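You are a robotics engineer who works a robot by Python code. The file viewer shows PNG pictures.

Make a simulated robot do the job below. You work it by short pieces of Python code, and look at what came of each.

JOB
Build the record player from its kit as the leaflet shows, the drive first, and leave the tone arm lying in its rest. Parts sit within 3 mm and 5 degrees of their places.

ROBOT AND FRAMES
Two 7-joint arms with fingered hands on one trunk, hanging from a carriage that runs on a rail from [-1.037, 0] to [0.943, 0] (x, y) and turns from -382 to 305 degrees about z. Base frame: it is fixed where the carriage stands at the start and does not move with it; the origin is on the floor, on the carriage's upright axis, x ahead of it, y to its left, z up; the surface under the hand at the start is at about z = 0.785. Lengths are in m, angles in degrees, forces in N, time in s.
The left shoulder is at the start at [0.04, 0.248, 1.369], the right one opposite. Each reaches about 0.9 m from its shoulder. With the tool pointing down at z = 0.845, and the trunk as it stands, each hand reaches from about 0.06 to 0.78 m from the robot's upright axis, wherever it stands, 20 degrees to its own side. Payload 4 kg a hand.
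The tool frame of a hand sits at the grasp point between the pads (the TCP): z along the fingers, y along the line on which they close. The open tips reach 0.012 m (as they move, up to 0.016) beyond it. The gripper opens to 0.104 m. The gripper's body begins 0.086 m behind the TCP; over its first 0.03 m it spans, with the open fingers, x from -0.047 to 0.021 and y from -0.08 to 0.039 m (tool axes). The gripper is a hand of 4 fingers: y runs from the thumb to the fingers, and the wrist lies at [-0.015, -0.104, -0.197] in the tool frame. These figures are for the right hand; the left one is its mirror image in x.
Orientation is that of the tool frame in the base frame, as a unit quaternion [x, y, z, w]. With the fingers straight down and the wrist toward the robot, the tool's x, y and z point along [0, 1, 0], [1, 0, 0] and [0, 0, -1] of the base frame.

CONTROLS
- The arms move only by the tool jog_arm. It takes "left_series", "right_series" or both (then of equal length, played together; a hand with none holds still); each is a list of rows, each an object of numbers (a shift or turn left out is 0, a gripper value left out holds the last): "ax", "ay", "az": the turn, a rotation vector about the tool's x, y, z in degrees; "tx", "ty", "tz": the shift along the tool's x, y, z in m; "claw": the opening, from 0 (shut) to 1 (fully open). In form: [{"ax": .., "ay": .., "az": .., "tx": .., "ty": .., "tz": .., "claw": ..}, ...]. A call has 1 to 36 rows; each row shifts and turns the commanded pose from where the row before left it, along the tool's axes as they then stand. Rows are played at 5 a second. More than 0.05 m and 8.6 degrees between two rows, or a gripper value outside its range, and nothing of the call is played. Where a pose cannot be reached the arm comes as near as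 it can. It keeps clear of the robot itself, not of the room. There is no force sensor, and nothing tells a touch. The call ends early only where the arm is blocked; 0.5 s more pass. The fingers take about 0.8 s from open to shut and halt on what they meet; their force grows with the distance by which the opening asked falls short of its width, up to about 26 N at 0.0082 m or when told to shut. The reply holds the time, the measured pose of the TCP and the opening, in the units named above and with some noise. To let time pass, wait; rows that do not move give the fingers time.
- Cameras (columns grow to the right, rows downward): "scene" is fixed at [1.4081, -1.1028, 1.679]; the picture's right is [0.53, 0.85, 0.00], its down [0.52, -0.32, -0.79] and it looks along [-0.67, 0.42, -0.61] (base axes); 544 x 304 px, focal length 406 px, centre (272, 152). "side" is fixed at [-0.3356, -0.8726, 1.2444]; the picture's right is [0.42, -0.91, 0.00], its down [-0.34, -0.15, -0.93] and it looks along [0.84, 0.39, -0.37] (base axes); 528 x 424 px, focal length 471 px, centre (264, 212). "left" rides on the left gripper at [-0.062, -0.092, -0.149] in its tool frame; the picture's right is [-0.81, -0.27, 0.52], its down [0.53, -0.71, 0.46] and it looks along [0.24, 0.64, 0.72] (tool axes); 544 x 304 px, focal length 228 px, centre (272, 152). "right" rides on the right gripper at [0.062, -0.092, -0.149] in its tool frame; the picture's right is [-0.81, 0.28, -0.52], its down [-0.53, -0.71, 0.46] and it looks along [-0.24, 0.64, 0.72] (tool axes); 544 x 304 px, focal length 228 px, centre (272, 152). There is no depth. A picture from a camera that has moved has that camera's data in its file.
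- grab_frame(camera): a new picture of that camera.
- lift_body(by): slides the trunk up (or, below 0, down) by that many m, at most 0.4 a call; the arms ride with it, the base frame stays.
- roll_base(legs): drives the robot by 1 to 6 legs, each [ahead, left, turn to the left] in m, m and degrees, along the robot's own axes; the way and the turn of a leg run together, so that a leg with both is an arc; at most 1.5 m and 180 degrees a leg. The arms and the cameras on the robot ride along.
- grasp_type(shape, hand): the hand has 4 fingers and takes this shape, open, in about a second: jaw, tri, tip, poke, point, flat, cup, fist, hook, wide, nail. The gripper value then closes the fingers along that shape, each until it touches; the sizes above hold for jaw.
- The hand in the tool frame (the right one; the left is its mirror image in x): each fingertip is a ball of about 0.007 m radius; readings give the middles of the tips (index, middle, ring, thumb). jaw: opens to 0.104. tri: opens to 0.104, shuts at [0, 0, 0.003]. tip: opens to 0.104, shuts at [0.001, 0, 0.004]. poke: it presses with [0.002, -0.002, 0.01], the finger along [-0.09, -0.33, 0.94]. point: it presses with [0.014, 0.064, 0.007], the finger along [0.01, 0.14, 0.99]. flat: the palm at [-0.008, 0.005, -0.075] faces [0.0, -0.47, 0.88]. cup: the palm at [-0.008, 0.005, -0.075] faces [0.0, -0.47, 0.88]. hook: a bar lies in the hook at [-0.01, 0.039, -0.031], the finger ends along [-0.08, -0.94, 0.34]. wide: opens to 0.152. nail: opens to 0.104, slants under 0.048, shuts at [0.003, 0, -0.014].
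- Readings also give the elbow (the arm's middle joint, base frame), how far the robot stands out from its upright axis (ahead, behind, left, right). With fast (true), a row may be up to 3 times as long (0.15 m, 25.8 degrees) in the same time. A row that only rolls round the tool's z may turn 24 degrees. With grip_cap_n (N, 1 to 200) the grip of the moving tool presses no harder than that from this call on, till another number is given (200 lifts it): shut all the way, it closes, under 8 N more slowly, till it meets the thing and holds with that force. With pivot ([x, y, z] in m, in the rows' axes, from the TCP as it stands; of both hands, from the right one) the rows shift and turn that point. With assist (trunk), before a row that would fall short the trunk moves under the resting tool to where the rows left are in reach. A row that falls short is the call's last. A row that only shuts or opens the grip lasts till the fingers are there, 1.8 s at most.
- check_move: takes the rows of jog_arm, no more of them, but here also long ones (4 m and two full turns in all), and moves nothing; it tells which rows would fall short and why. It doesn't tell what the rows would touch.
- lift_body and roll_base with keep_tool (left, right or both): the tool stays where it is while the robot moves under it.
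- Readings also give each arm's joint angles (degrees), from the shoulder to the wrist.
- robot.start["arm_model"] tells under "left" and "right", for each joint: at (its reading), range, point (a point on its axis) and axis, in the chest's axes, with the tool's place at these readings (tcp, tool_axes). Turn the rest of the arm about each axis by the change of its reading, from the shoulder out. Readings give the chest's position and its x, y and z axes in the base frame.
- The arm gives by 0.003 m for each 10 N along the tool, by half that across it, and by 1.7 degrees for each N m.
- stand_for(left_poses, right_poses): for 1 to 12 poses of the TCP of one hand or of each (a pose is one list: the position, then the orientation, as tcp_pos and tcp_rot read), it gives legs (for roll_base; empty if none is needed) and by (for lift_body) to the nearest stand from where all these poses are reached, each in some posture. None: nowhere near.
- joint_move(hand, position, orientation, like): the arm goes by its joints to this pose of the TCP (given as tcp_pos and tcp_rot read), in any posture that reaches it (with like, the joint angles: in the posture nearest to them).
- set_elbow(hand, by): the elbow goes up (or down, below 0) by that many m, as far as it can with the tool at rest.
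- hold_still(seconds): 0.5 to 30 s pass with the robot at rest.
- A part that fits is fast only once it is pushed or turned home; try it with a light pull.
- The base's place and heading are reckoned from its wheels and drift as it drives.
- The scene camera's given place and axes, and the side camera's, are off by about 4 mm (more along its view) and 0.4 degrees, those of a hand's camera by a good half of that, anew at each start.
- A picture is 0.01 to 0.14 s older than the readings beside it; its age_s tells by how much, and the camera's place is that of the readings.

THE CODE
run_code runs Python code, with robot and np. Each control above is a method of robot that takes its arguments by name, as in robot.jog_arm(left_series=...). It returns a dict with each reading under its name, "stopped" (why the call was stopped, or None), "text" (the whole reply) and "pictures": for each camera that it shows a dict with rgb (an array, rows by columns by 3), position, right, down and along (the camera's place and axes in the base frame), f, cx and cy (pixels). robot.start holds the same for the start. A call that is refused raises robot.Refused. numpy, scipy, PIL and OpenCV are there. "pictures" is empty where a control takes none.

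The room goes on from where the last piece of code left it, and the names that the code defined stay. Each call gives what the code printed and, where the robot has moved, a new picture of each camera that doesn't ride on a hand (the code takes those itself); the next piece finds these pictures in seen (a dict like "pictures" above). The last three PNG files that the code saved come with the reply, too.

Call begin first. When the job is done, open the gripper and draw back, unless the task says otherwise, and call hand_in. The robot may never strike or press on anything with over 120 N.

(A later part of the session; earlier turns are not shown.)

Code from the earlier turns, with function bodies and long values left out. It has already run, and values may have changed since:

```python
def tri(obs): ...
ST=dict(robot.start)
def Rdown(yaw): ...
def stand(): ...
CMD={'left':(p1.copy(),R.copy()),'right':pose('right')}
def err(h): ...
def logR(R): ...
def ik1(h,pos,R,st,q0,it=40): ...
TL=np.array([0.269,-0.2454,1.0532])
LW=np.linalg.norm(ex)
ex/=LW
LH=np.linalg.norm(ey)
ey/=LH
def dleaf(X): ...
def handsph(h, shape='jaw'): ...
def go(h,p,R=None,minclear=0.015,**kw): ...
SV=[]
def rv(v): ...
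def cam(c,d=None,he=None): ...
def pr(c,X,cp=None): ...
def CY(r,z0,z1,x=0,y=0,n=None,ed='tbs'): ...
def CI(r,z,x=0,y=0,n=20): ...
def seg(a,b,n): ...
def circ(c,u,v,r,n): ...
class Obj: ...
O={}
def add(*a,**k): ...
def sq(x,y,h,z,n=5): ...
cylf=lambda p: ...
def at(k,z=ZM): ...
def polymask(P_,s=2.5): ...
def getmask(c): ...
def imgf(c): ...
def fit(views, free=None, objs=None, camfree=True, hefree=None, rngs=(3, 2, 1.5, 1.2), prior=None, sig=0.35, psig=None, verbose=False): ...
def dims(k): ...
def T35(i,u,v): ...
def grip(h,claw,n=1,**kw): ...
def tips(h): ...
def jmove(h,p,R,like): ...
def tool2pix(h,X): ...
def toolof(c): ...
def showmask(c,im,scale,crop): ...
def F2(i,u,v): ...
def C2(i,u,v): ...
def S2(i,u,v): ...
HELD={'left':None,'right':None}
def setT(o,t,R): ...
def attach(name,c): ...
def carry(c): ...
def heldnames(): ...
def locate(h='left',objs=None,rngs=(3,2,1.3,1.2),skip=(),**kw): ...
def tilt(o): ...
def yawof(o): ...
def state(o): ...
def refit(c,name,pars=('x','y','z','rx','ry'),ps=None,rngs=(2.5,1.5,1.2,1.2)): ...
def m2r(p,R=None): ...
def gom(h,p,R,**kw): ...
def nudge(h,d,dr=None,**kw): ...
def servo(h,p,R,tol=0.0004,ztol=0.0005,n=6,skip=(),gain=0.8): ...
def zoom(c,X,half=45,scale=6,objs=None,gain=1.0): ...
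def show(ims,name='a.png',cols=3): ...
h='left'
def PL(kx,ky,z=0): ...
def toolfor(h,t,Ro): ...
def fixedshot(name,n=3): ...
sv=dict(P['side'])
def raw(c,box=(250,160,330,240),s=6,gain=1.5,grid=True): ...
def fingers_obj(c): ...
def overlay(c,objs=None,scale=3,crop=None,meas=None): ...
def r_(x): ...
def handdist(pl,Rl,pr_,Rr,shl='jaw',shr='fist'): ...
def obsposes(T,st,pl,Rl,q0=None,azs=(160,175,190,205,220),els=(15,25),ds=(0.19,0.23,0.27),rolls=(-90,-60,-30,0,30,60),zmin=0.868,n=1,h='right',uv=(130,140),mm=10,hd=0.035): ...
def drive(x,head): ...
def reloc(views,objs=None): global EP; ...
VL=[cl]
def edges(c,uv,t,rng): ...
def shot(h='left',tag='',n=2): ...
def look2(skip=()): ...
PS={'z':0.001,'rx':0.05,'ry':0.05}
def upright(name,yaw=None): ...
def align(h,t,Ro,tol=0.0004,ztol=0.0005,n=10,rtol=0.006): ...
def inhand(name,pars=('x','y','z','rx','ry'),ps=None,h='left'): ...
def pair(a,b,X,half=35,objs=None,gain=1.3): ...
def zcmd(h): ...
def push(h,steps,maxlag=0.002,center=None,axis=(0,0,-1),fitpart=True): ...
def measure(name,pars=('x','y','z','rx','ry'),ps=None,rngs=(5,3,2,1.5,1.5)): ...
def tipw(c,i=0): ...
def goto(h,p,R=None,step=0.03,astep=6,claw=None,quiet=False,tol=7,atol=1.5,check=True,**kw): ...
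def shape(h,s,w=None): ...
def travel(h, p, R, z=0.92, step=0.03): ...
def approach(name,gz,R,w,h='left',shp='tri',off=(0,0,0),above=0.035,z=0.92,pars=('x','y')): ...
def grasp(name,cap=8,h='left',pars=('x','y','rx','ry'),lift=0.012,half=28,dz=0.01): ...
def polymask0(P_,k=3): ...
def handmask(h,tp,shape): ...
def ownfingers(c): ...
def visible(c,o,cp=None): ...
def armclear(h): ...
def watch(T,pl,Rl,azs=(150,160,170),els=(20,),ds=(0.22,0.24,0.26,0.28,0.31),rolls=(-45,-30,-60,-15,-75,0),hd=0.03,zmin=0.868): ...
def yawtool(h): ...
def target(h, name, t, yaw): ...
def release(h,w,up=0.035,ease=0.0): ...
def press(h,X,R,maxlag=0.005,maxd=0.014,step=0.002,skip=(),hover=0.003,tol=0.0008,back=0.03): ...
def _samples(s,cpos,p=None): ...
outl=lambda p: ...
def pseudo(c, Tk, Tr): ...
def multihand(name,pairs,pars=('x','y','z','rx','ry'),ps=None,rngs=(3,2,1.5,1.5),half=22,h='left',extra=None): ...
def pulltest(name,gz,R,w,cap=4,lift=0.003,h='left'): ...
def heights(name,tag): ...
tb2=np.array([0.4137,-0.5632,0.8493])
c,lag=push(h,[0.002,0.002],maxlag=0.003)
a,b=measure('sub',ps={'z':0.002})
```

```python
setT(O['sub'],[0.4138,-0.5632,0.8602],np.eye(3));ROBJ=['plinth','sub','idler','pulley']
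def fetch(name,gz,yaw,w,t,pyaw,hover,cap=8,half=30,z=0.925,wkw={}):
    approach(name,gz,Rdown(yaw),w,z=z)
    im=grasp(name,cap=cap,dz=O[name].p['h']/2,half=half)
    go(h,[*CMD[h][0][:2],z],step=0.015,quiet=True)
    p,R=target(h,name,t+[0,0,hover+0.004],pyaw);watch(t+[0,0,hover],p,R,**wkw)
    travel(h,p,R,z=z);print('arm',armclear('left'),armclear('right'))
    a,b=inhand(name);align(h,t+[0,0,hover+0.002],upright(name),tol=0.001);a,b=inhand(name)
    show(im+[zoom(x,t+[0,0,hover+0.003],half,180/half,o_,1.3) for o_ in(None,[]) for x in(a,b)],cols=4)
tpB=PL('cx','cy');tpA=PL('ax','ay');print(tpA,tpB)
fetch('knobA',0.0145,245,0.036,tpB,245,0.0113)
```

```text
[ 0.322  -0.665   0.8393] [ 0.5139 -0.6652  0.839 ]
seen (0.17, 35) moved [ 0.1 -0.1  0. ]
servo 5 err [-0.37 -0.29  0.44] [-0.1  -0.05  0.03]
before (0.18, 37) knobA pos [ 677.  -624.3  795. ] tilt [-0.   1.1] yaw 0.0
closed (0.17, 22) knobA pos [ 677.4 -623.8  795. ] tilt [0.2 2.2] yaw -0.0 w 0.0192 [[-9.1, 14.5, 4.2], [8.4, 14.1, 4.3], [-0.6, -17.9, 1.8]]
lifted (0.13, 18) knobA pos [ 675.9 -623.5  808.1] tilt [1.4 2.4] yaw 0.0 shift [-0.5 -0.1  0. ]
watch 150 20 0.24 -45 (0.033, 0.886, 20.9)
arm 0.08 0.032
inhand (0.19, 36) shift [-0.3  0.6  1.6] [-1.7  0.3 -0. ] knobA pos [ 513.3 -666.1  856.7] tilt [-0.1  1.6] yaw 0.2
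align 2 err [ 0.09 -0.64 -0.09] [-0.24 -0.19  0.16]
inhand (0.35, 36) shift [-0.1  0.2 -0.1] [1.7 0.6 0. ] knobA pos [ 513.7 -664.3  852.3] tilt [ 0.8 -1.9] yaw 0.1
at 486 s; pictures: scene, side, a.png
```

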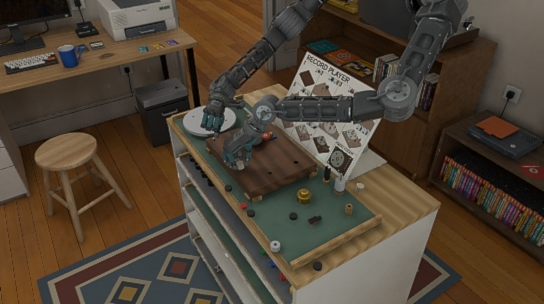

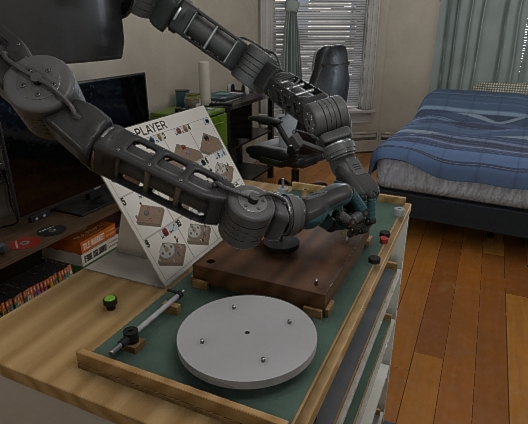

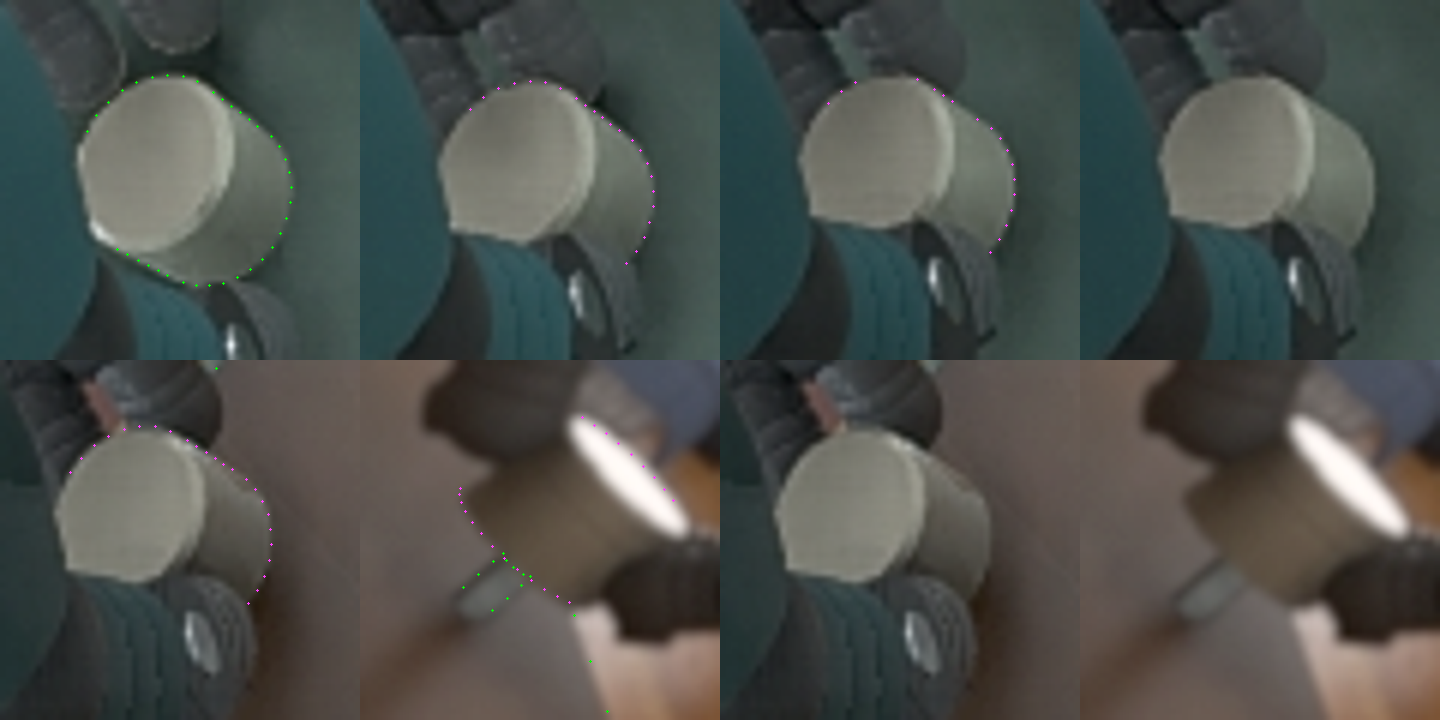

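```python
def halfup(name):
    R=O[name].T()[1];return rv(0.5*np.cross(R[:,2],[0,0,1]))@R
def seat(name,t,hover,steps,maxlag=0.0022,tol=0.00035,h='left'):
    align(h,t+[0,0,hover],halfup(name),tol=tol)
    c,lag=push(h,steps,center=t,maxlag=maxlag);a,b=look2();return lag,pair(a,b,t+[0,0,0.008],30)
lag,im=seat('knobA',tpB,0.0115,[0.003,0.003,0.003,0.002]);show(im)
```

```text
align 9 err [-0.1  -0.11  0.13] [-0.01  0.28 -0.03]
  cmd 3.0 lag -0.5 [ 514.  -664.8  846.9]  slip [-0.  -0.4  0. ] (0.22, 21)
  cmd 6.0 lag -1.4 [ 514.  -665.2  843. ]  slip [-0.  -0.3 -0.2] (0.26, 21)
  cmd 9.0 lag -0.9 [ 513.8 -665.1  840.5]  slip [ 0.  -0.2 -0.1] (0.27, 19)
  cmd 11.0 lag -0.4 [ 513.8 -665.1  839. ]  slip [0.3 0.  0.2] (0.26, 15)
at 493 s; pictures: scene, side, a.png
```

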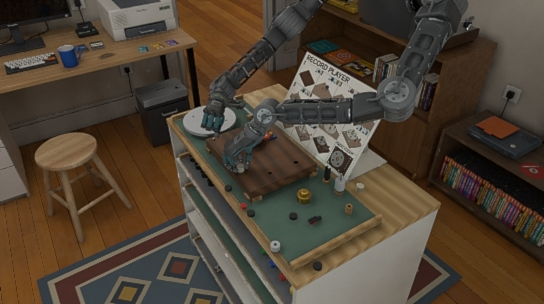

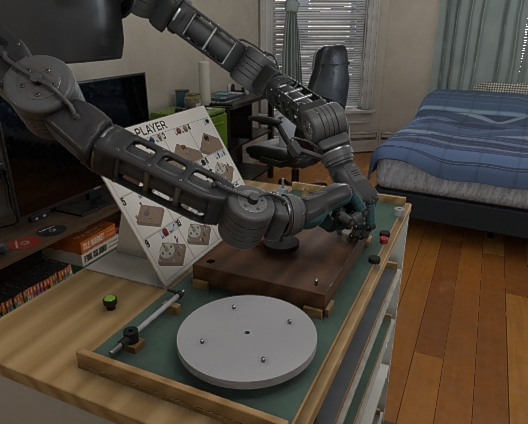

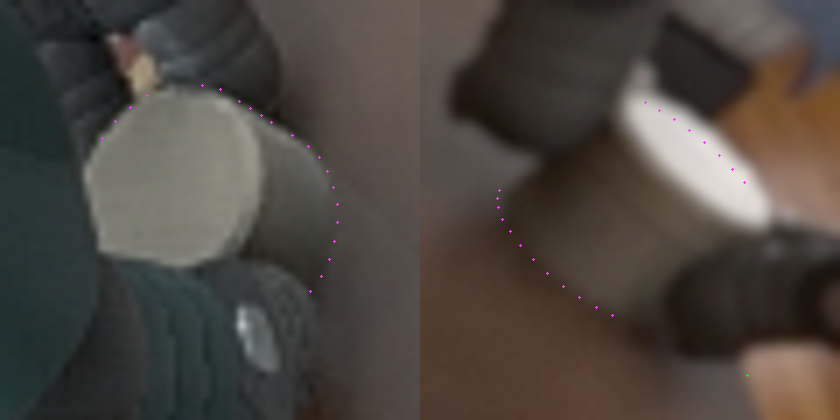

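```python
def partz(name,h='left'):
    a,b=look2([name]);r=refit([a,b],name,('x','y','z'),{'z':0.003},rngs=(5,3,2,1.5));return toolof(a if h=='left' else b)[0][2]*1000,O[name].T()[0][2]*1000,a,b
def finish(name,w,over=0.0045,h='left',cap=14,pull=0.0045,up=0.04):
    HELD[h]=None;setT(O[name],O[name].T()[0],upright(name))
    grip(h,0,grip_cap_n=cap);z0=partz(name,h)
    nudge(h,[0,0,-over],step=0.0015,check=False);z1=partz(name,h);T1=O[name].T()
    nudge(h,[0,0,over],step=0.003,check=False);grip(h,0,grip_cap_n=4);z2=partz(name,h)
    nudge(h,[0,0,pull],step=0.0015,check=False);z3=partz(name,h)
    print('hand/part z: start %.1f/%.1f pushed %.1f/%.1f eased %.1f/%.1f pulled %.1f/%.1f'%(z0[:2]+z1[:2]+z2[:2]+z3[:2]))
    fast=z3[1]-z1[1]<1.2
    if not fast: nudge(h,[0,0,-pull],step=0.0015,check=False)
    release(h,w,up=up);setT(O[name],*T1);a,b=measure(name,('x','y','z'));print('fast' if fast else 'LOOSE')
    show(pair(z3[2],z3[3],T1[0]+[0,0,0.008],30)+pair(a,b,T1[0]+[0,0,0.008],30),cols=2);return fast
finish('knobA',0.036)
```

```text
hand/part z: start 851.4/840.4 pushed 851.1/840.5 eased 851.9/840.2 pulled 854.1/840.2
measure (0.35, 56) knobA pos [ 513.5 -665.   840.1] tilt [ 0. -0.] yaw 0.1
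fast
at 500 s; pictures: scene, side, a.png
```

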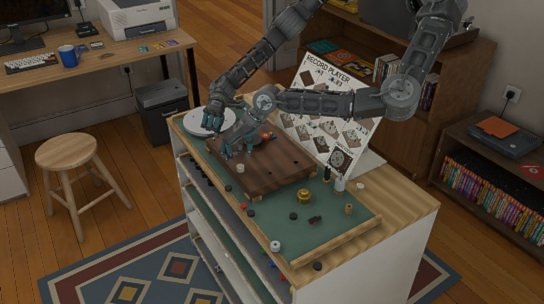

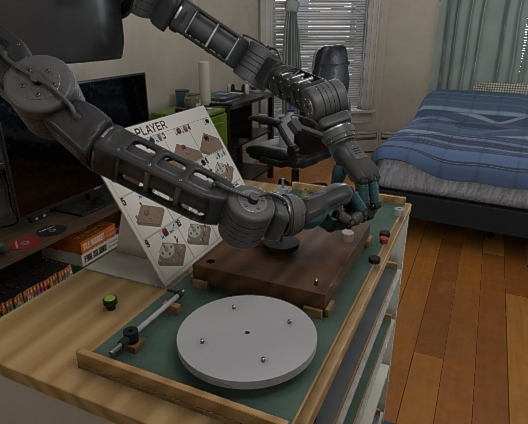

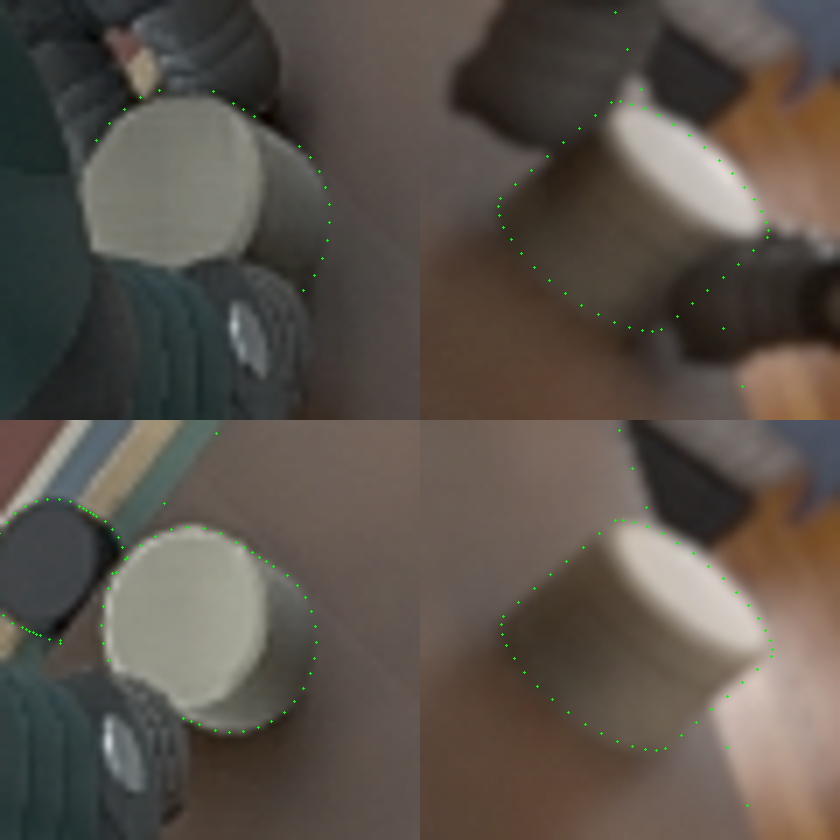

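```python
def sdf(o,X):
    t,R=o.T();Y=(X-t)@R;d=np.full(len(X),9.)
    for q in o.prims():
        if q[0]=='box':
            c=(q[1]+q[2])/2;e=abs(Y-c)-abs(q[2]-q[1])/2;dd=np.linalg.norm(np.maximum(e,0),axis=1)+np.minimum(e.max(1),0)
        elif q[0]=='cyl':
            _,a,b,r,n,ed=q;L=np.linalg.norm(b-a);u=(b-a)/L;z=(Y-a)@u;rad=np.linalg.norm(Y-a-z[:,None]*u,axis=1);e=np.stack([rad-r,abs(z-L/2)-L/2],1);dd=np.linalg.norm(np.maximum(e,0),axis=1)+np.minimum(e.max(1),0)
        else: continue
        d=np.minimum(d,dd)
    return d
def hspheres(h,w,shp='tri'):
    sx=1 if h=='left' else -1;y=w/2+0.007;S_=[]
    def cap(a,b,r0,r1,n=5):
        for t in np.linspace(0,1,n): S_.append(np.r_[np.array(a)*(1-t)+np.array(b)*t,r0+(r1-r0)*t])
    xs={'tri':(-0.009,0.009),'tip':(0,),'jaw':(-0.006,0.011,0.0275)}[shp]
    for x in xs:
        tp=np.array([x,y,0.004 if x<0.02 else 0]);m=np.array([x,0.028+0.55*y,-0.035]);k=np.array([x,0.022+0.2*y,-0.075]);cap(tp,m,0.0075,0.0095);cap(m,k,0.0095,0.012)
    for x in{'tri':(0.027,),'tip':(0.009,0.027),'jaw':()}[shp]: cap([x,-0.006,-0.055],[x,0.03,-0.035],0.008,0.01);cap([x,0.03,-0.035],[x,0.03,-0.075],0.01,0.012)
    tp=np.array([0,-y,0.003]);j=tp+[0,-0.008,-0.019];k=np.array([0.002,-0.024-0.45*y,-0.058]);cap(tp,j,0.0075,0.01);cap(j,k,0.01,0.014);cap(k,[0,-0.035,-0.10],0.016,0.026)
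    cap([0.012,0.0,-0.09],[0.015,-0.06,-0.15],0.036,0.045);S_+=[[-0.062,-0.092,-0.149,0.03],[0.015,-0.104,-0.197,0.058]]
    S_=np.array(S_);S_[:,0]*=sx;return S_
def gaps(h,p,R,w,shp='tri',skip=(),n=3):
    s=hspheres(h,w,shp);X=s[:,:3]@R.T+p;out={'leaf':(dleaf(X)-s[:,3]).min()}
    for k,o in O.items():
        if o.on and k not in skip and not hasattr(o,'hand'): out[k]=(sdf(o,X)-s[:,3]).min()
    return [(k,round(float(v)*1000,1)) for k,v in sorted(out.items(),key=lambda kv:kv[1])[:n]]
def clear(h,p,R,sol=None,shape=None):
    shp=shape or ST[h+'_shape']
    s=hspheres(h,max(ST[h+'_width'],0.02),shp) if shp in('tri','tip','jaw') else handsph(h,'fist' if shp=='fist' else 'jaw')
    X=s[:,:3]@R.T+p;d=(dleaf(X)-s[:,3]).min()
    if sol is not None:
        T=np.linspace(0,1,8)[:,None];Y=sol[2]*T+sol[3]*(1-T);d=min(d,(dleaf(Y)-(0.055+0.025*T[:,0])).min())
    return round(float(d),3),round(float((X[:,2]-s[:,3]).min()),3)
g=O['knobB'].T()[0]+[0,0,0.0145]
for y_ in(180,195,210,225,240):
    o=ik1(h,g,Rdown(y_),stand(),ST['left_joint angles']);print(y_,gaps(h,g,Rdown(y_),0.036,skip=['knobB']),o and (o[0],o[1],clear(h,g,Rdown(y_),o)))
# check of the leaflet's right edge against the last pictures
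c=[c for c in SV if c['h']=='left' and abs(toolof(c)[0][0]-0.74)<0.003 and abs(toolof(c)[0][1]+0.56)<0.003][0]
print(pr(c,np.array([TL+ex*LW+ey*LH,TL+ex*LW+ey*LH*0.6]))*2.2-[484-712,0])
```

```text
180 [('leaf', -0.3), ('post', 22.4), ('postring', 35.8)] (39.6, array([ -1.,  79., -46., 104., 114., -36., -90.]), (-0.0, 0.788))
195 [('leaf', 3.1), ('post', 14.7), ('postring', 29.8)] (35.8, array([ -1.,  83., -50., 108., 116., -22., -80.]), (0.003, 0.788))
210 [('leaf', 9.5), ('post', 10.1), ('postring', 26.8)] (31.8, array([  6.,  86., -62., 112., 101.,  -8., -53.]), (0.01, 0.788))
225 [('post', 10.9), ('leaf', 15.9), ('postring', 23.3)] (28.0, array([  1.,  87., -60., 116.,  -0.,  -9.,  59.]), (0.016, 0.788))
240 [('post', 8.8), ('postring', 20.7), ('leaf', 22.1)] (24.5, array([ -0.,  86., -61., 119., -16., -22.,  86.]), (0.022, 0.788))
[[1228.7138  242.5394]
 [1429.383   -65.7704]]
at 500 s; pictures: none, as the robot has not moved
```

```python
go('right',CMD['right'][0]+[-0.12,0,0.02],quiet=True)
fetch('knobB',0.0145,235,0.035,tpA,240,0.0113,z=0.93)
```

```text
seen (0.14, 32) moved [0.2 0.7 0. ]
servo 5 err [-0.28 -0.06  0.04] [ 0.07 -0.    0.03]
before (0.16, 32) knobB pos [ 747.5 -361.1  785. ] tilt [-0.1 -0.3] yaw -0.0
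closed (0.21, 15) knobB pos [ 747.5 -361.   785. ] tilt [-1.5  1. ] yaw 0.0 w 0.0163 [[-8.2, 14.2, 3.8], [9.1, 14.7, 3.7], [-0.4, -17.4, 2.5]]
lifted (0.13, 18) knobB pos [ 747.4 -360.5  797.2] tilt [-1.4  2. ] yaw 0.1 shift [ 0.2  0.1 -0. ]
watch 150 20 0.26 -60 (0.112, 0.909, 26.2)
arm 0.067 0.128
inhand (0.25, 22) shift [ 0.1 -1.  -0.8] [-1.7  0.5  0. ] knobB pos [ 322.  -665.1  854.4] tilt [0.3 1.8] yaw 5.3
align 2 err [0.45 0.73 0.33] [-0.07 -0.27  0.05]
inhand (0.23, 21) shift [0.  0.3 0.2] [ 1.4  0.1 -0. ] knobB pos [ 321.6 -665.5  852.5] tilt [ 0.3 -1.5] yaw 5.3
at 525 s; pictures: scene, side, a.png
```

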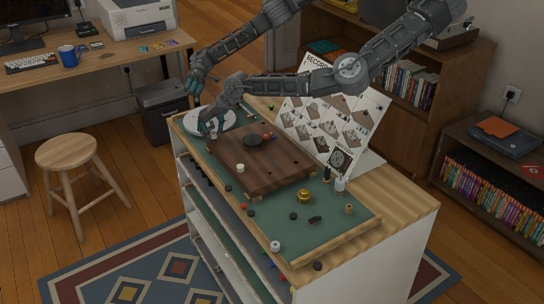

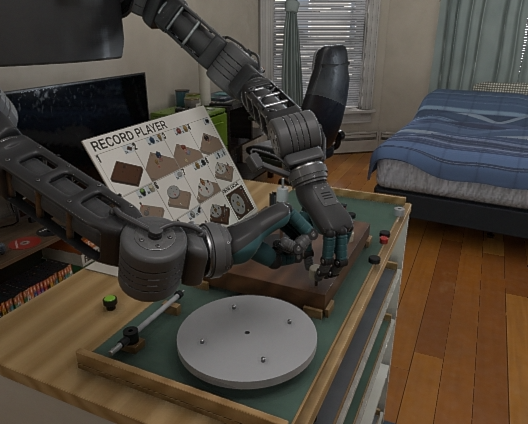

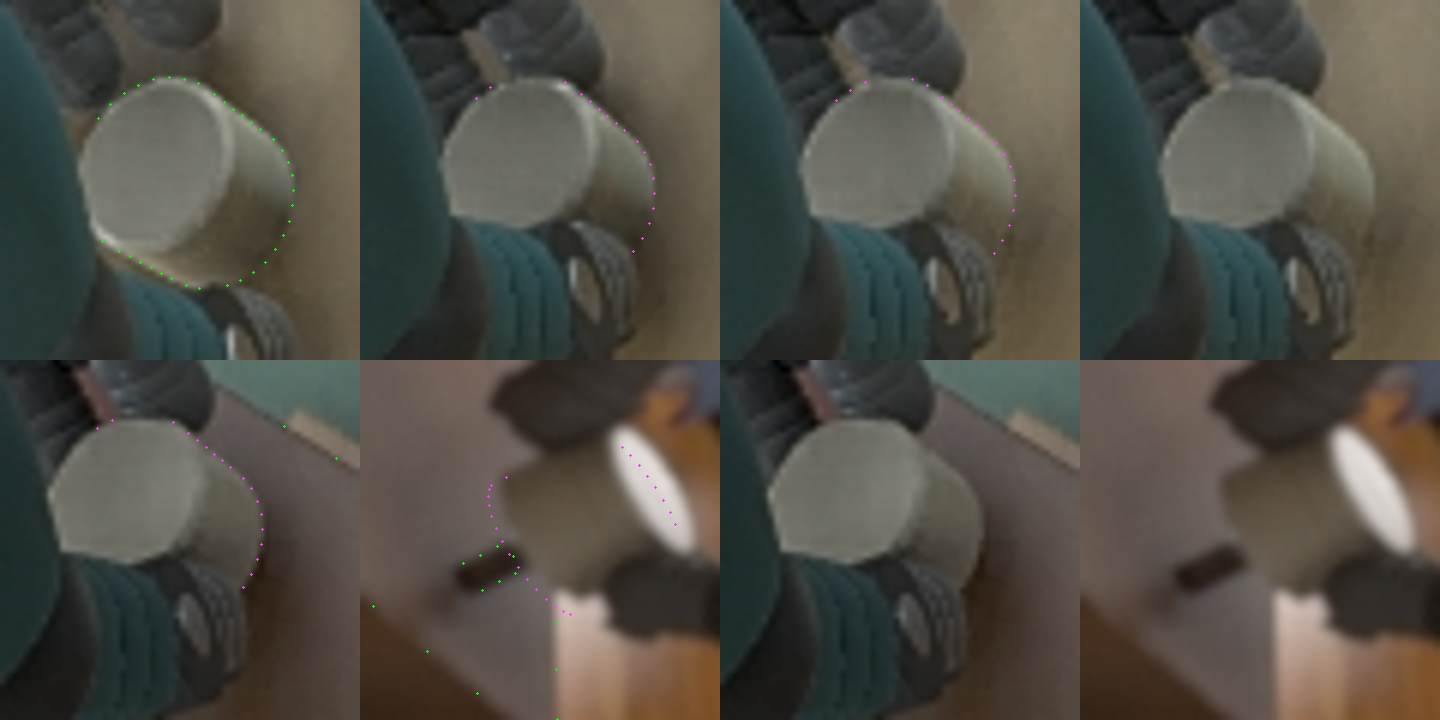

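```python
def score(views,name):
    s=0
    for c in views:
        ok,uv,t=visible(c,O[name])
        if ok.sum()<2: continue
        m,n,w=edges(c,uv[ok],t[ok],1.5);r=((uv[ok]-m)*n).sum(1);s+=(w*np.exp(-(r/0.6)**2)).sum()/ok.sum()
    return s
def inhand(name,pars=('x','y','z','rx','ry'),ps=None,h='left',offs=(0,-0.001,0.001,0.002,0.003),ab=None):
    a,b=ab or look2();me=a if h=='left' else b;t0,R0=O[name].T();u=cam(me)[0]-t0;u/=u[2];best=None;pp=dict(O[name].p)
    for dz in offs:
        O[name].p=dict(pp);setT(O[name],t0+u*dz,R0);r=refit([a,b],name,pars,ps or dict(PS,rx=0.025,ry=0.025));s=score([a,b],name)
        if best is None or s>best[0]+0.02: best=(s,O[name].T(),r,dict(O[name].p))
    O[name].p=best[3];setT(O[name],*best[1]);attach(name,me);t1,R1=O[name].T()
    print('inhand %.2f'%best[0],best[2],'shift',np.round((t1-t0)*1000,1),np.round(np.degrees(logR(R1@R0.T)),1),state(name));return a,b
a,b=inhand('knobB');show(pair(a,b,tpA+[0,0,0.014],30))
```

```text
inhand 1.16 (0.38, 35) shift [0.4 1.7 2.8] [-0.6 -0.7 -0. ] knobB pos [ 321.9 -663.7  855.3] tilt [-0.3 -0.9] yaw 5.3
at 525 s; pictures: a.png
```

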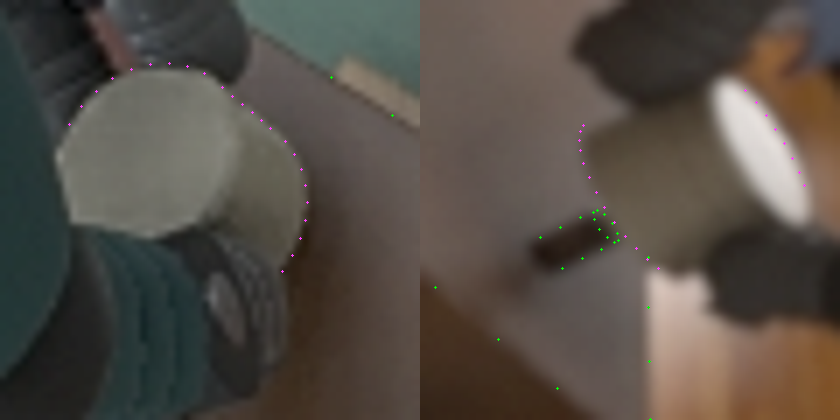

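```python
lag,im=seat('knobB',tpA,0.0118,[0.003,0.003,0.003,0.002])
if O['knobB'].T()[0][2]<0.8425 and lag<0.0022: finish('knobB',0.036)
else: show(im)
```

```text
align 10 err [-0.14 -0.09 -1.05] [ 0.13 -0.22 -0.15]
  cmd 3.0 lag 0.5 [ 321.9 -664.9  849.6]  slip [-0.1 -0.7  0.3] (0.28, 23)
  cmd 6.0 lag 3.1 [ 322.  -666.4  849.2]  slip [-0.2 -0.6  1.2] (0.2, 21)
  blocked
at 532 s; pictures: scene, side, a.png
```

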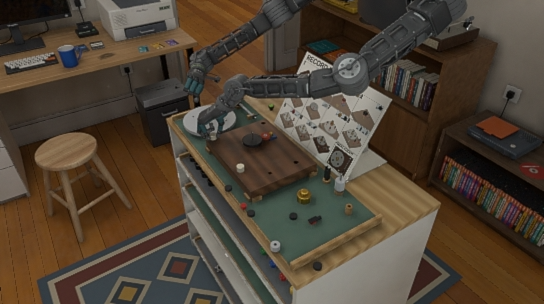

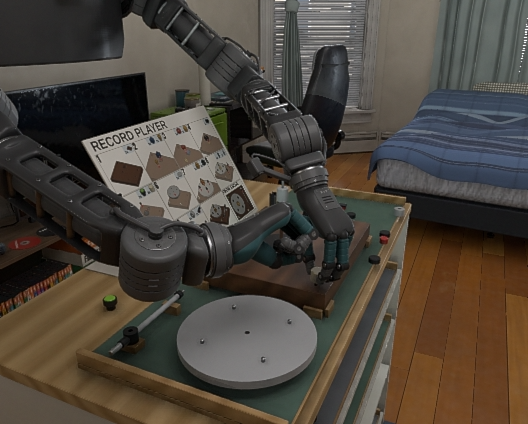

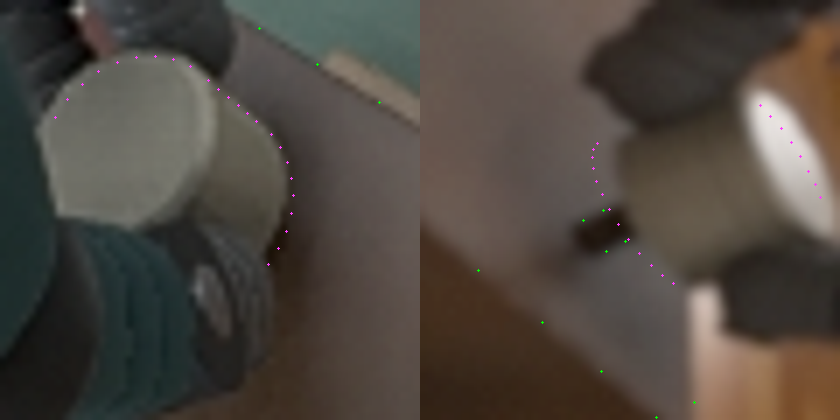

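```python
nudge(h,[0,0,0.009],step=0.004,check=False)
add('pinA',lambda p:[CY(p.r,0,p.h,n=20,ed='sT')],tpA,r=0.0025,h=0.0101);O['pinA'].use=False
prs=[]
for d,y_ in[((0.016,-0.008,0.004),240),((0.0,-0.012,0.008),262),((0.018,0.0,0.006),218)]:
    p,R=target(h,'knobB',tpA+np.array(d)+[0,0,0.016],y_);gom(h,p,R,quiet=True);prs.append(look2());print(prs[-1][0]['fit'],prs[-1][0]['cov'][:3]*1000,prs[-1][1]['fit'])
vs=[p[0] for p in prs]+[prs[-1][1]]
for c in vs+[p[1] for p in prs]: c['old']=True
O['knobB'].on=False
fit(vs+[SV[9],SV[10],SV[12]],{'pinA':['x','y','r','h']},objs=['pinA'],camfree=False,rngs=(2,1.5,1.2),verbose=True)
im=[zoom(c,tpA+[0,0,0.005],16,11,['pinA'],1.3) for c in vs];O['knobB'].on=True
for c in vs+[p[1] for p in prs]: c['old']=False
inhand('knobB',ab=prs[-1])
show(im+multihand('knobB',prs,half=32),cols=4)
```

```text
{'plinth': (0.31, 34)} [0.2401 0.3797 0.5397] {'plinth': (0.47, 38), 'sub': (0.36, 26)}
{'plinth': (0.37, 32), 'padC': (0.19, 36)} [0.1788 0.2679 0.3637] {'plinth': (0.53, 38), 'sub': (0.4, 26)}
{'plinth': (0.43, 34), 'sub': (0.26, 21)} [0.213  0.2305 0.1976] {'plinth': (0.5, 37), 'sub': (0.39, 25)}
pinA (0.39, 142) x=321.9(0.1) y=-665.0(0.1) r=2.6(0.0) h=9.6(0.1)
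inhand 0.70 (0.46, 22) shift [ 0.1 -1.1  0.8] [-1.9 -2.1 -0. ] knobB pos [ 341.6 -666.   863.1] tilt [-2.   1.8] yaw -16.5
multi (0.45, 46) shift [0.9 0.2 0.5] [ 1.1 -3.9  0. ] knobB pos [ 342.5 -665.8  863.7] tilt [-5.9  0.7] yaw -16.6 sd [ 0.22  0.22  0.1  14.01 16.5 ]
at 536 s; pictures: scene, side, a.png
```

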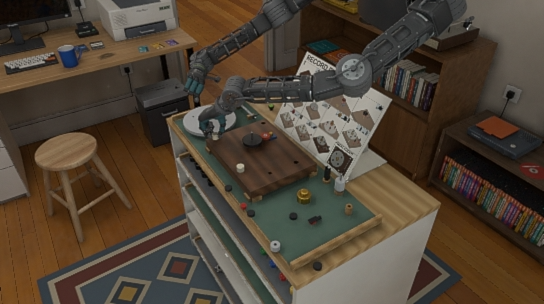

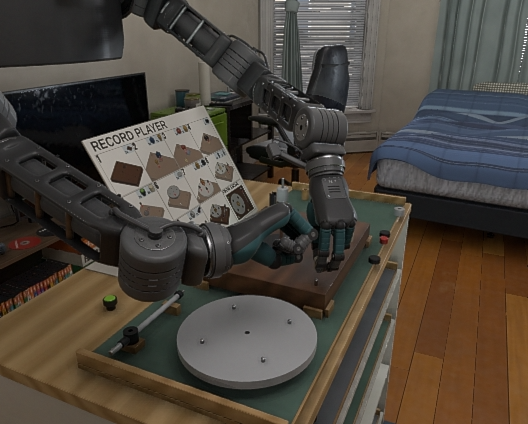

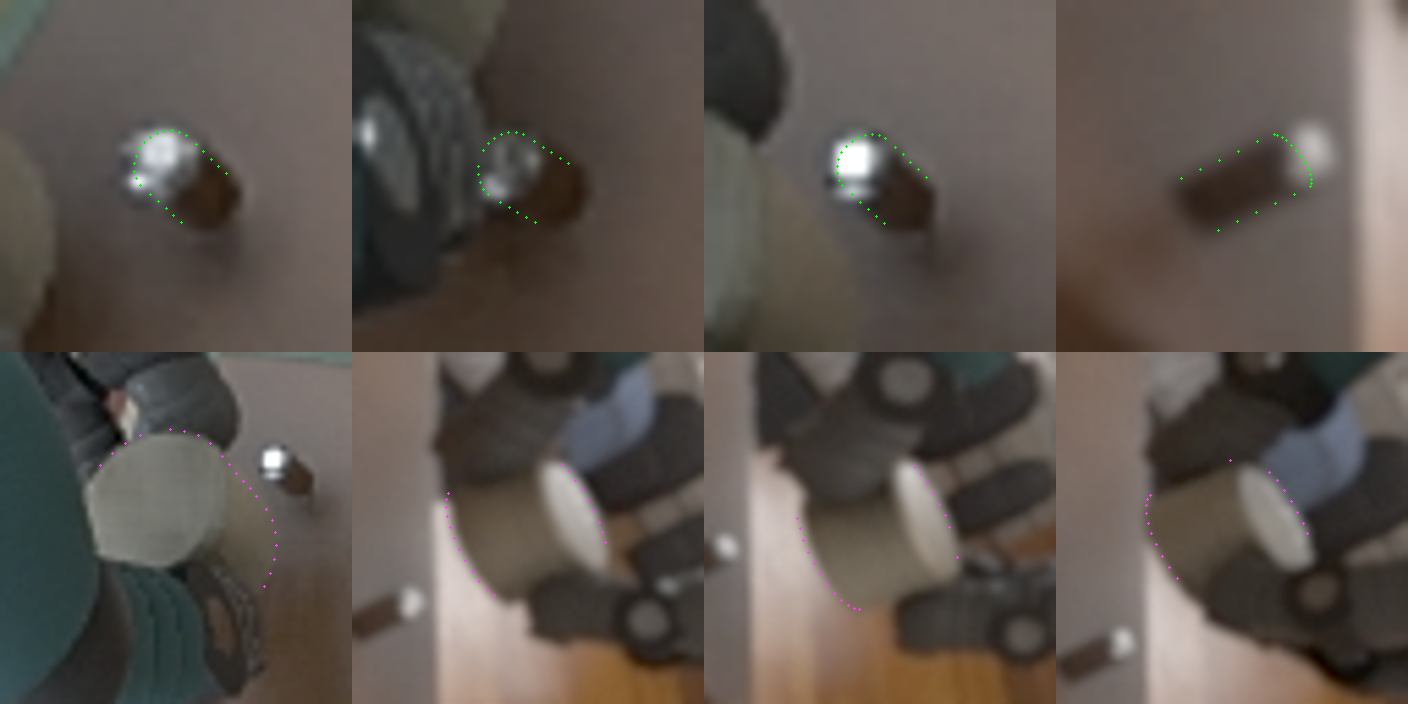

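```python
def platfn(p):
    L=[CY(p.r,-p.t,0,n=72),CI(p.rh,0,n=14)]
    for k in range(4):
        a=np.pi/4+k*np.pi/2;L.append(CY(p.pr,0,p.ph,p.R*np.cos(a),p.R*np.sin(a),n=9,ed='sT'))
    return L
add('platter',platfn,(0.169,-0.6128,0.8296),r=0.1,t=0.012,rh=0.004,R=0.066,pr=0.0025,ph=0.006)
for nm,o_ in dict(p1=[S2(8,736,115),S2(10,861,617),S2(11,138,216)],p2=[S2(8,782,150),S2(10,918,662),S2(11,183,255)],p3=[S2(8,714,227),S2(10,834,764)],p4=[S2(8,677,184),S2(10,794,711)]).items():
    X,e=tri(o_);d=X-O['platter'].T()[0];print(nm,X,np.hypot(*d[:2]),np.degrees(np.arctan2(d[1],d[0])))
recent=[c for c in SV[-60:] if c['h']=='left']
vs=[SV[8],SV[10],SV[11],SV[12],VL[0],VL[1],VL[2],recent[-1],recent[-2],recent[-3],sv]
show([overlay(c,['platter'],2,(200,0,544,304)) for c in (VL[0],VL[2],recent[-1],recent[-2])],cols=2)
```

```text
p1 [ 0.1232 -0.5657  0.8313] 0.06563551123114834 134.19873634681997
p2 [ 0.2157 -0.5659  0.8301] 0.06618349975035091 45.06766844354879
p3 [ 0.2158 -0.6595  0.8309] 0.0661556235248823 -44.95245417175593
p4 [ 0.1303 -0.6585  0.8364] 0.05984519973859943 -130.24694895051147
at 536 s; pictures: a.png
```

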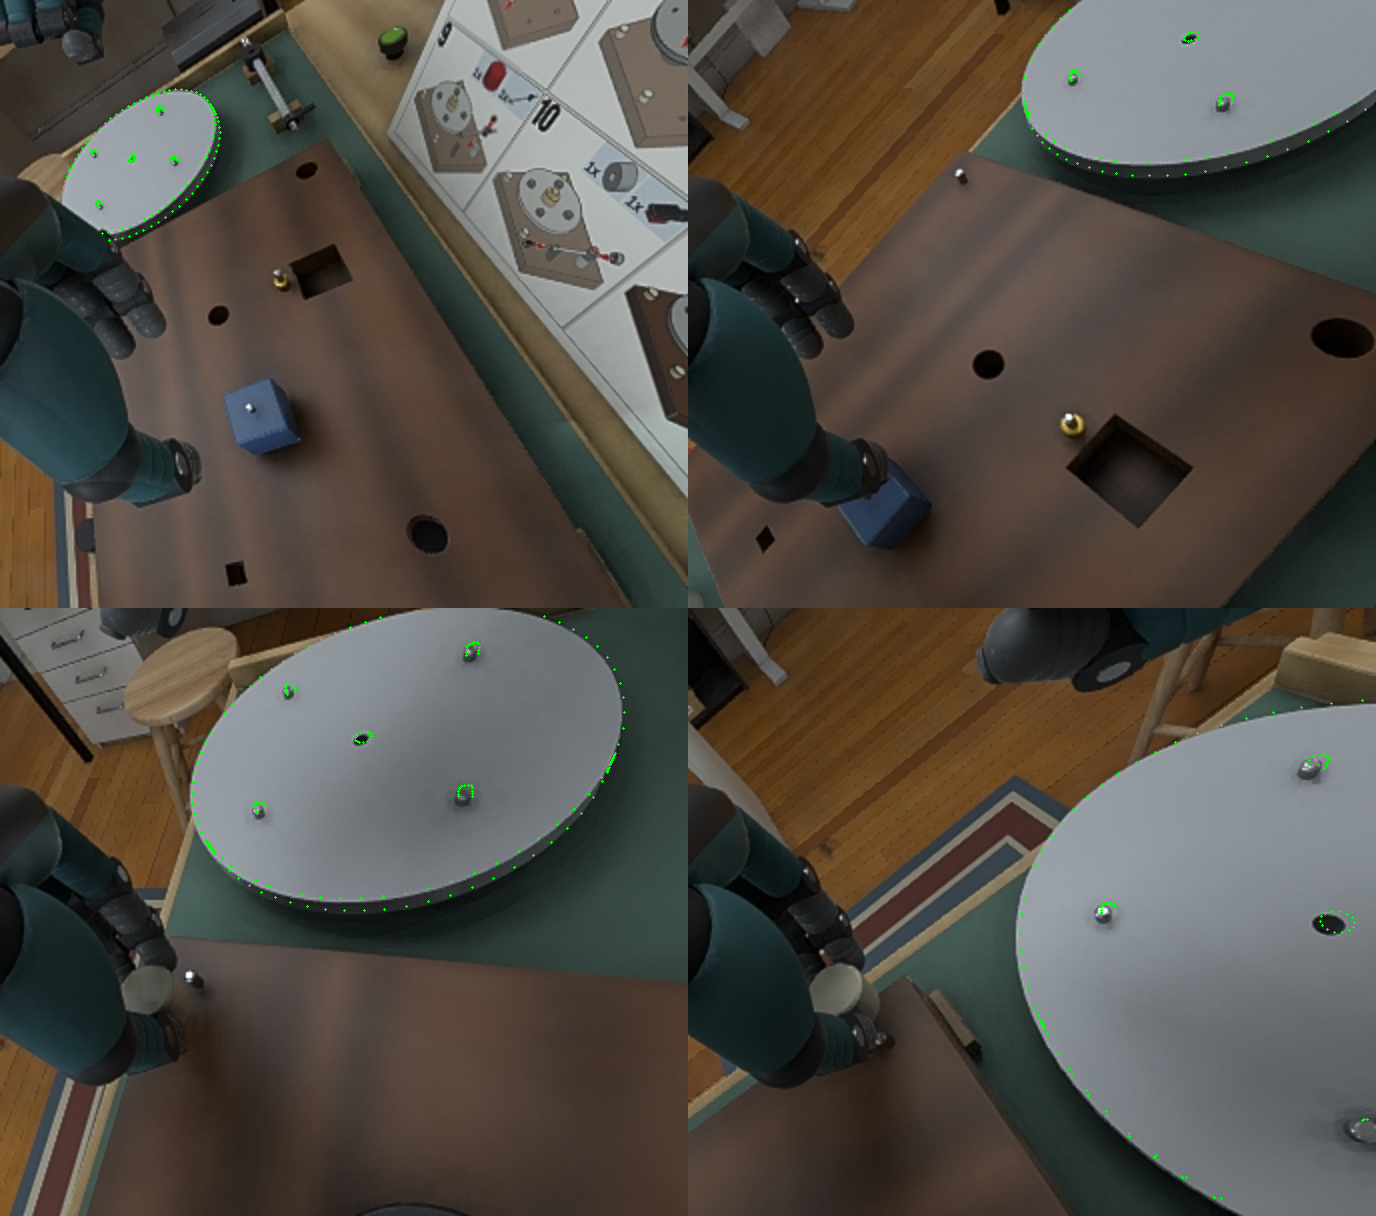

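```python
O['platter'].p.update(z=0.828,ph=0.005)
for c in vs:c['old']=True
fit(vs,{'platter':['x','y','z','rx','ry','rz','r','t','rh','R','pr','ph']},objs=['plinth'],rngs=(4,3,2,1.5,1.2),verbose=True)
O['plinth'].p['kh']=0.0112;del O['pinA']
ROBJ=['plinth','sub','idler','pulley','platter','knobA']
prs=[]
for d,y_ in[((0.018,0.0,0.006),220),((0.0,-0.006,0.008),262),((0.0,0.0,0.002),240)]:
    p,R=target(h,'knobB',tpA+np.array(d)+[0,0,0.018],y_);gom(h,p,R,quiet=True);prs.append(look2());print(prs[-1][0]['fit'],prs[-1][0]['cov'][:3]*1000,prs[-1][1]['fit'])
show(multihand('knobB',prs,half=32),cols=4)
```

```text
platter (0.27, 1461) x=171.1(0.1) y=-613.1(0.1) z=829.5(0.1) rx=-0.0(0.0) ry=0.1(0.0) rz=-0.1(0.0) r=99.9(0.1) t=12.0(0.1) rh=3.6(0.0) R=65.9(0.1) pr=3.0(0.0) ph=1.6(0.1)
{'plinth': (0.56, 33), 'platter': (0.23, 194)} [0.1206 0.22   0.1809] {'plinth': (0.5, 38), 'sub': (0.47, 25), 'platter': (0.45, 17), 'knobA': (0.47, 20)}
{'plinth': (0.42, 21), 'padC': (0.13, 29), 'platter': (0.32, 109)} [0.1114 0.2018 0.1387] {'plinth': (0.49, 38), 'sub': (0.48, 27), 'platter': (0.47, 17), 'knobA': (0.51, 21)}
{'plinth': (0.29, 18), 'platter': (0.3, 145)} [0.1428 0.215  0.205 ] {'plinth': (0.5, 35), 'sub': (0.39, 27), 'platter': (0.43, 17), 'knobA': (0.54, 22)}
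multi (0.45, 53) shift [-0.5 -0.4 -0.3] [-0.9  1.9 -0. ] knobB pos [ 322.9 -665.6  859.2] tilt [1.7 0.9] yaw 5.5 sd [ 0.15  0.17  0.09 14.11  9.9 ]
at 540 s; pictures: scene, side, a.png
```

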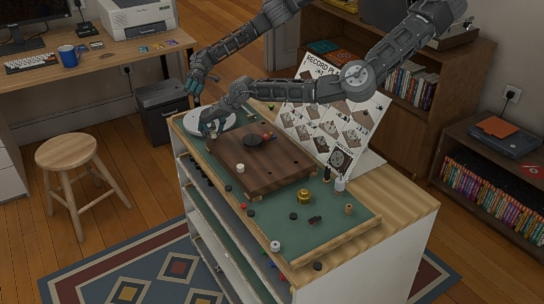

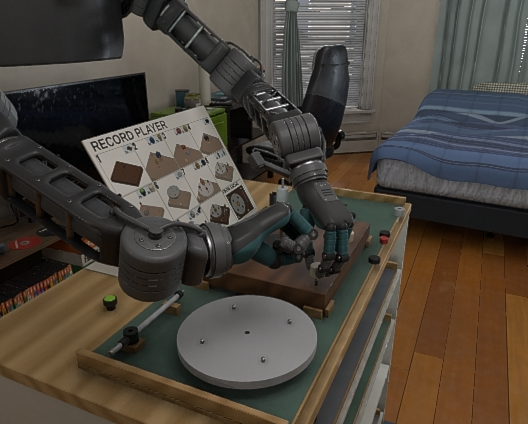

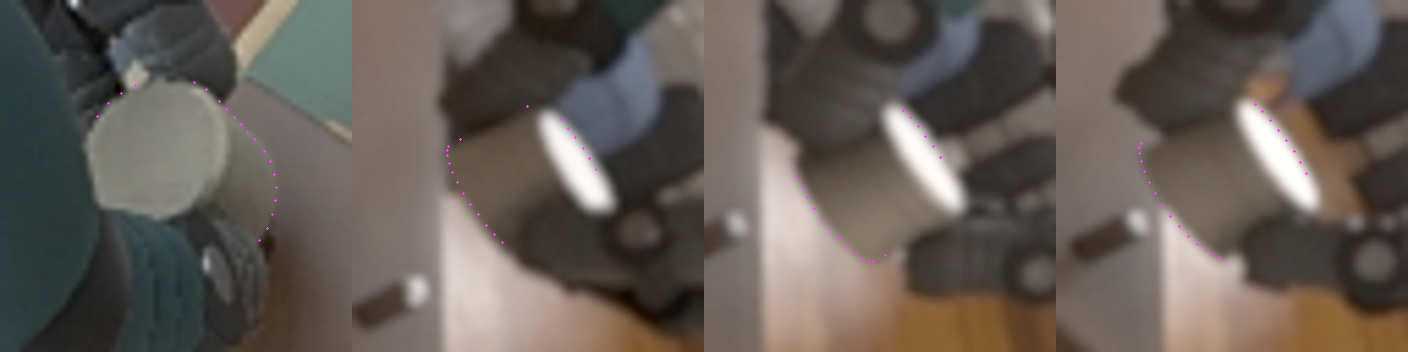

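```python
align(h,tpA+[0,0,0.0135],halfup('knobB'),tol=0.00035,ztol=0.001)
a,b=look2();im=pair(a,b,tpA+[0,0,0.012],30)
c,lag=push(h,[0.002,0.002,0.002,0.003,0.003],center=tpA,maxlag=0.0019)
a,b=look2();show(im+pair(a,b,tpA+[0,0,0.012],30),cols=2)
```

```text
align 2 err [-0.29 -0.16 -0.22] [-0.08 -0.23 -0.03]
  cmd 2.0 lag 1.0 [ 321.  -665.2  852. ]  slip [-0.8 -0.2 -0.5] (0.23, 21)
  cmd 4.0 lag 1.9 [ 321.8 -664.3  850.9]  slip [-0.7 -0.2 -0.5] (0.22, 21)
  blocked
at 543 s; pictures: scene, side, a.png
```

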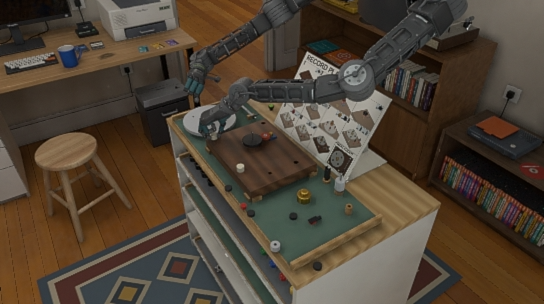

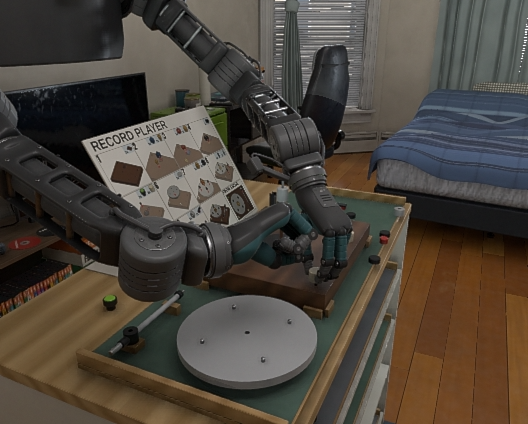

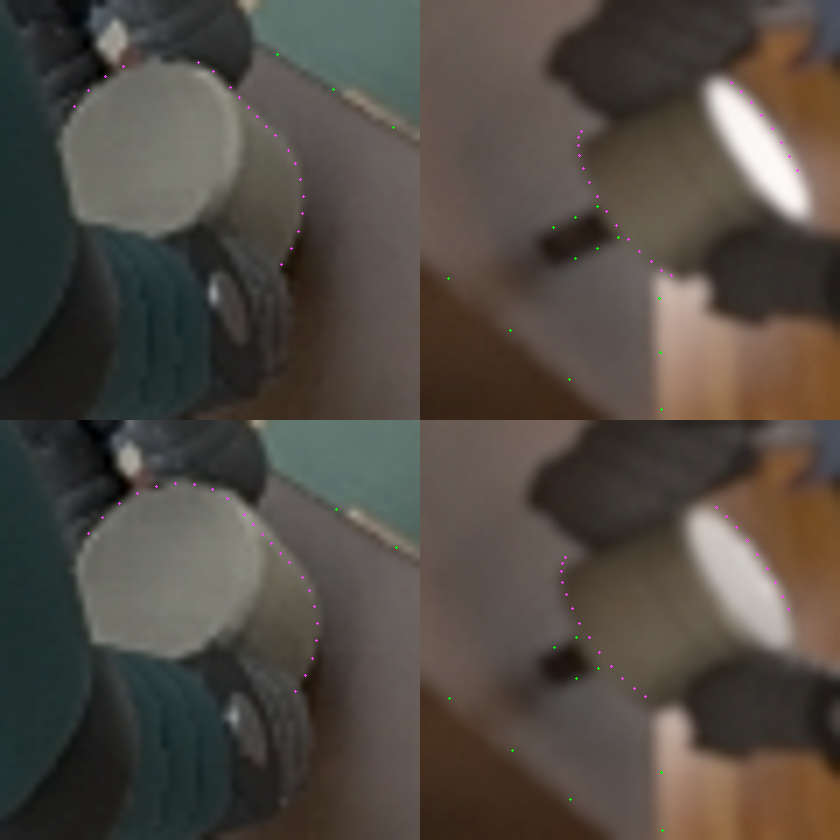

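```python
c,lag=push(h,[0.0015,0.0015],center=tpA,maxlag=0.0012)
a,b=look2();print(a['fit'],a['d'][:3]*1000,b['d'][:3]*1000,err('left'));show(pair(a,b,tpA+[0,0,0.012],30),cols=2)
```

```text
cmd 1.5 lag -0.1 [ 323.  -664.9  849.3]  slip [-0.8 -0.  -0.4] (0.21, 20)
  cmd 3.0 lag -0.8 [ 322.7 -665.1  847.1]  slip [-0.8 -0.1 -0.4] (0.23, 19)
{'plinth': (0.26, 17), 'platter': (0.25, 134)} [-1.0086  0.6707  0.1746] [-0.6994  0.2636 -0.3435] (array([ 3. , -0.3,  2.8]), array([ 0.,  0., -0.]))
at 544 s; pictures: scene, side, a.png
```

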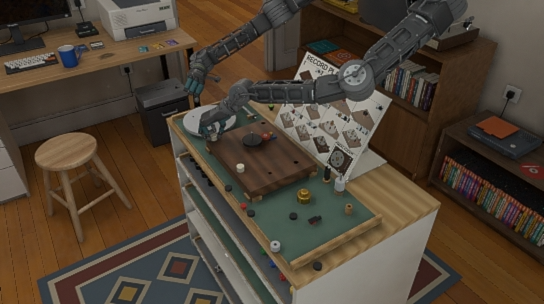

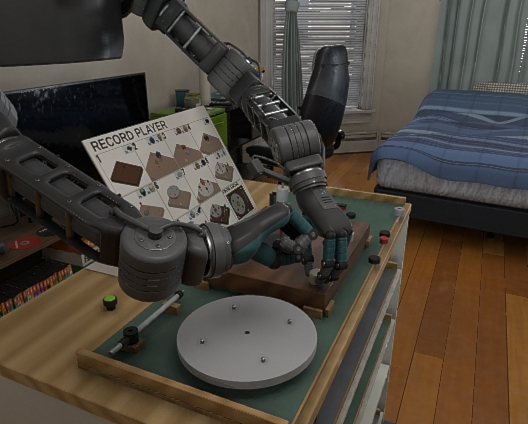

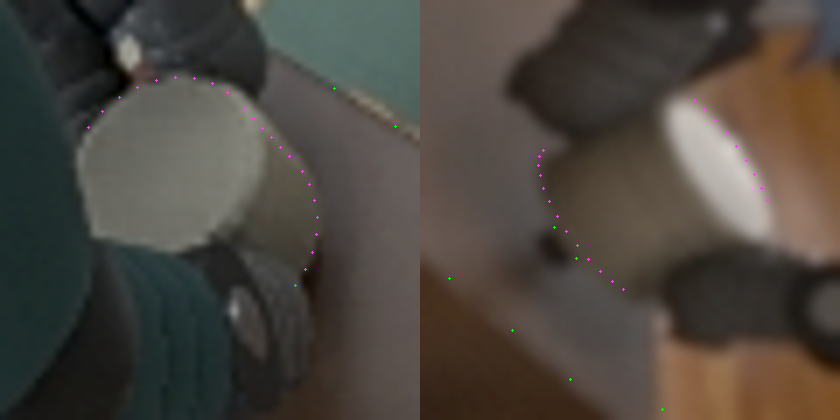

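```python
inhand('knobB',offs=(0,))
c,lag=push(h,[0.002,0.002,0.002],center=tpA,maxlag=0.002)
print(tipw(c,0),tipw(c,3))
finish('knobB',0.036)
```

```text
inhand 1.16 (0.34, 32) shift [-0.7 -0.2 -0.2] [-0.8 -1.2  0. ] knobB pos [ 322.  -665.3  846.9] tilt [-0.1  1.2] yaw 5.6
  cmd 2.0 lag -0.2 [ 322.1 -665.1  844.7]  slip [-0.  -0.1 -0.2] (0.31, 19)
  cmd 4.0 lag 0.2 [ 321.7 -665.2  843.1]  slip [ 0.2  0.2 -0.3] (0.24, 18)
  cmd 6.0 lag 0.1 [ 321.7 -665.2  841. ]  slip [ 0.1  0.1 -0.1] (0.28, 20)
[ 0.3079 -0.6751  0.85  ] [ 0.3298 -0.6501  0.85  ]
hand/part z: start 851.7/839.2 pushed 851.2/838.7 eased 851.8/838.6 pulled 853.4/838.9
measure (0.42, 32) knobB pos [ 322.  -665.4  838.6] tilt [-0.  0.] yaw 5.6
fast
at 552 s; pictures: scene, side, a.png
```

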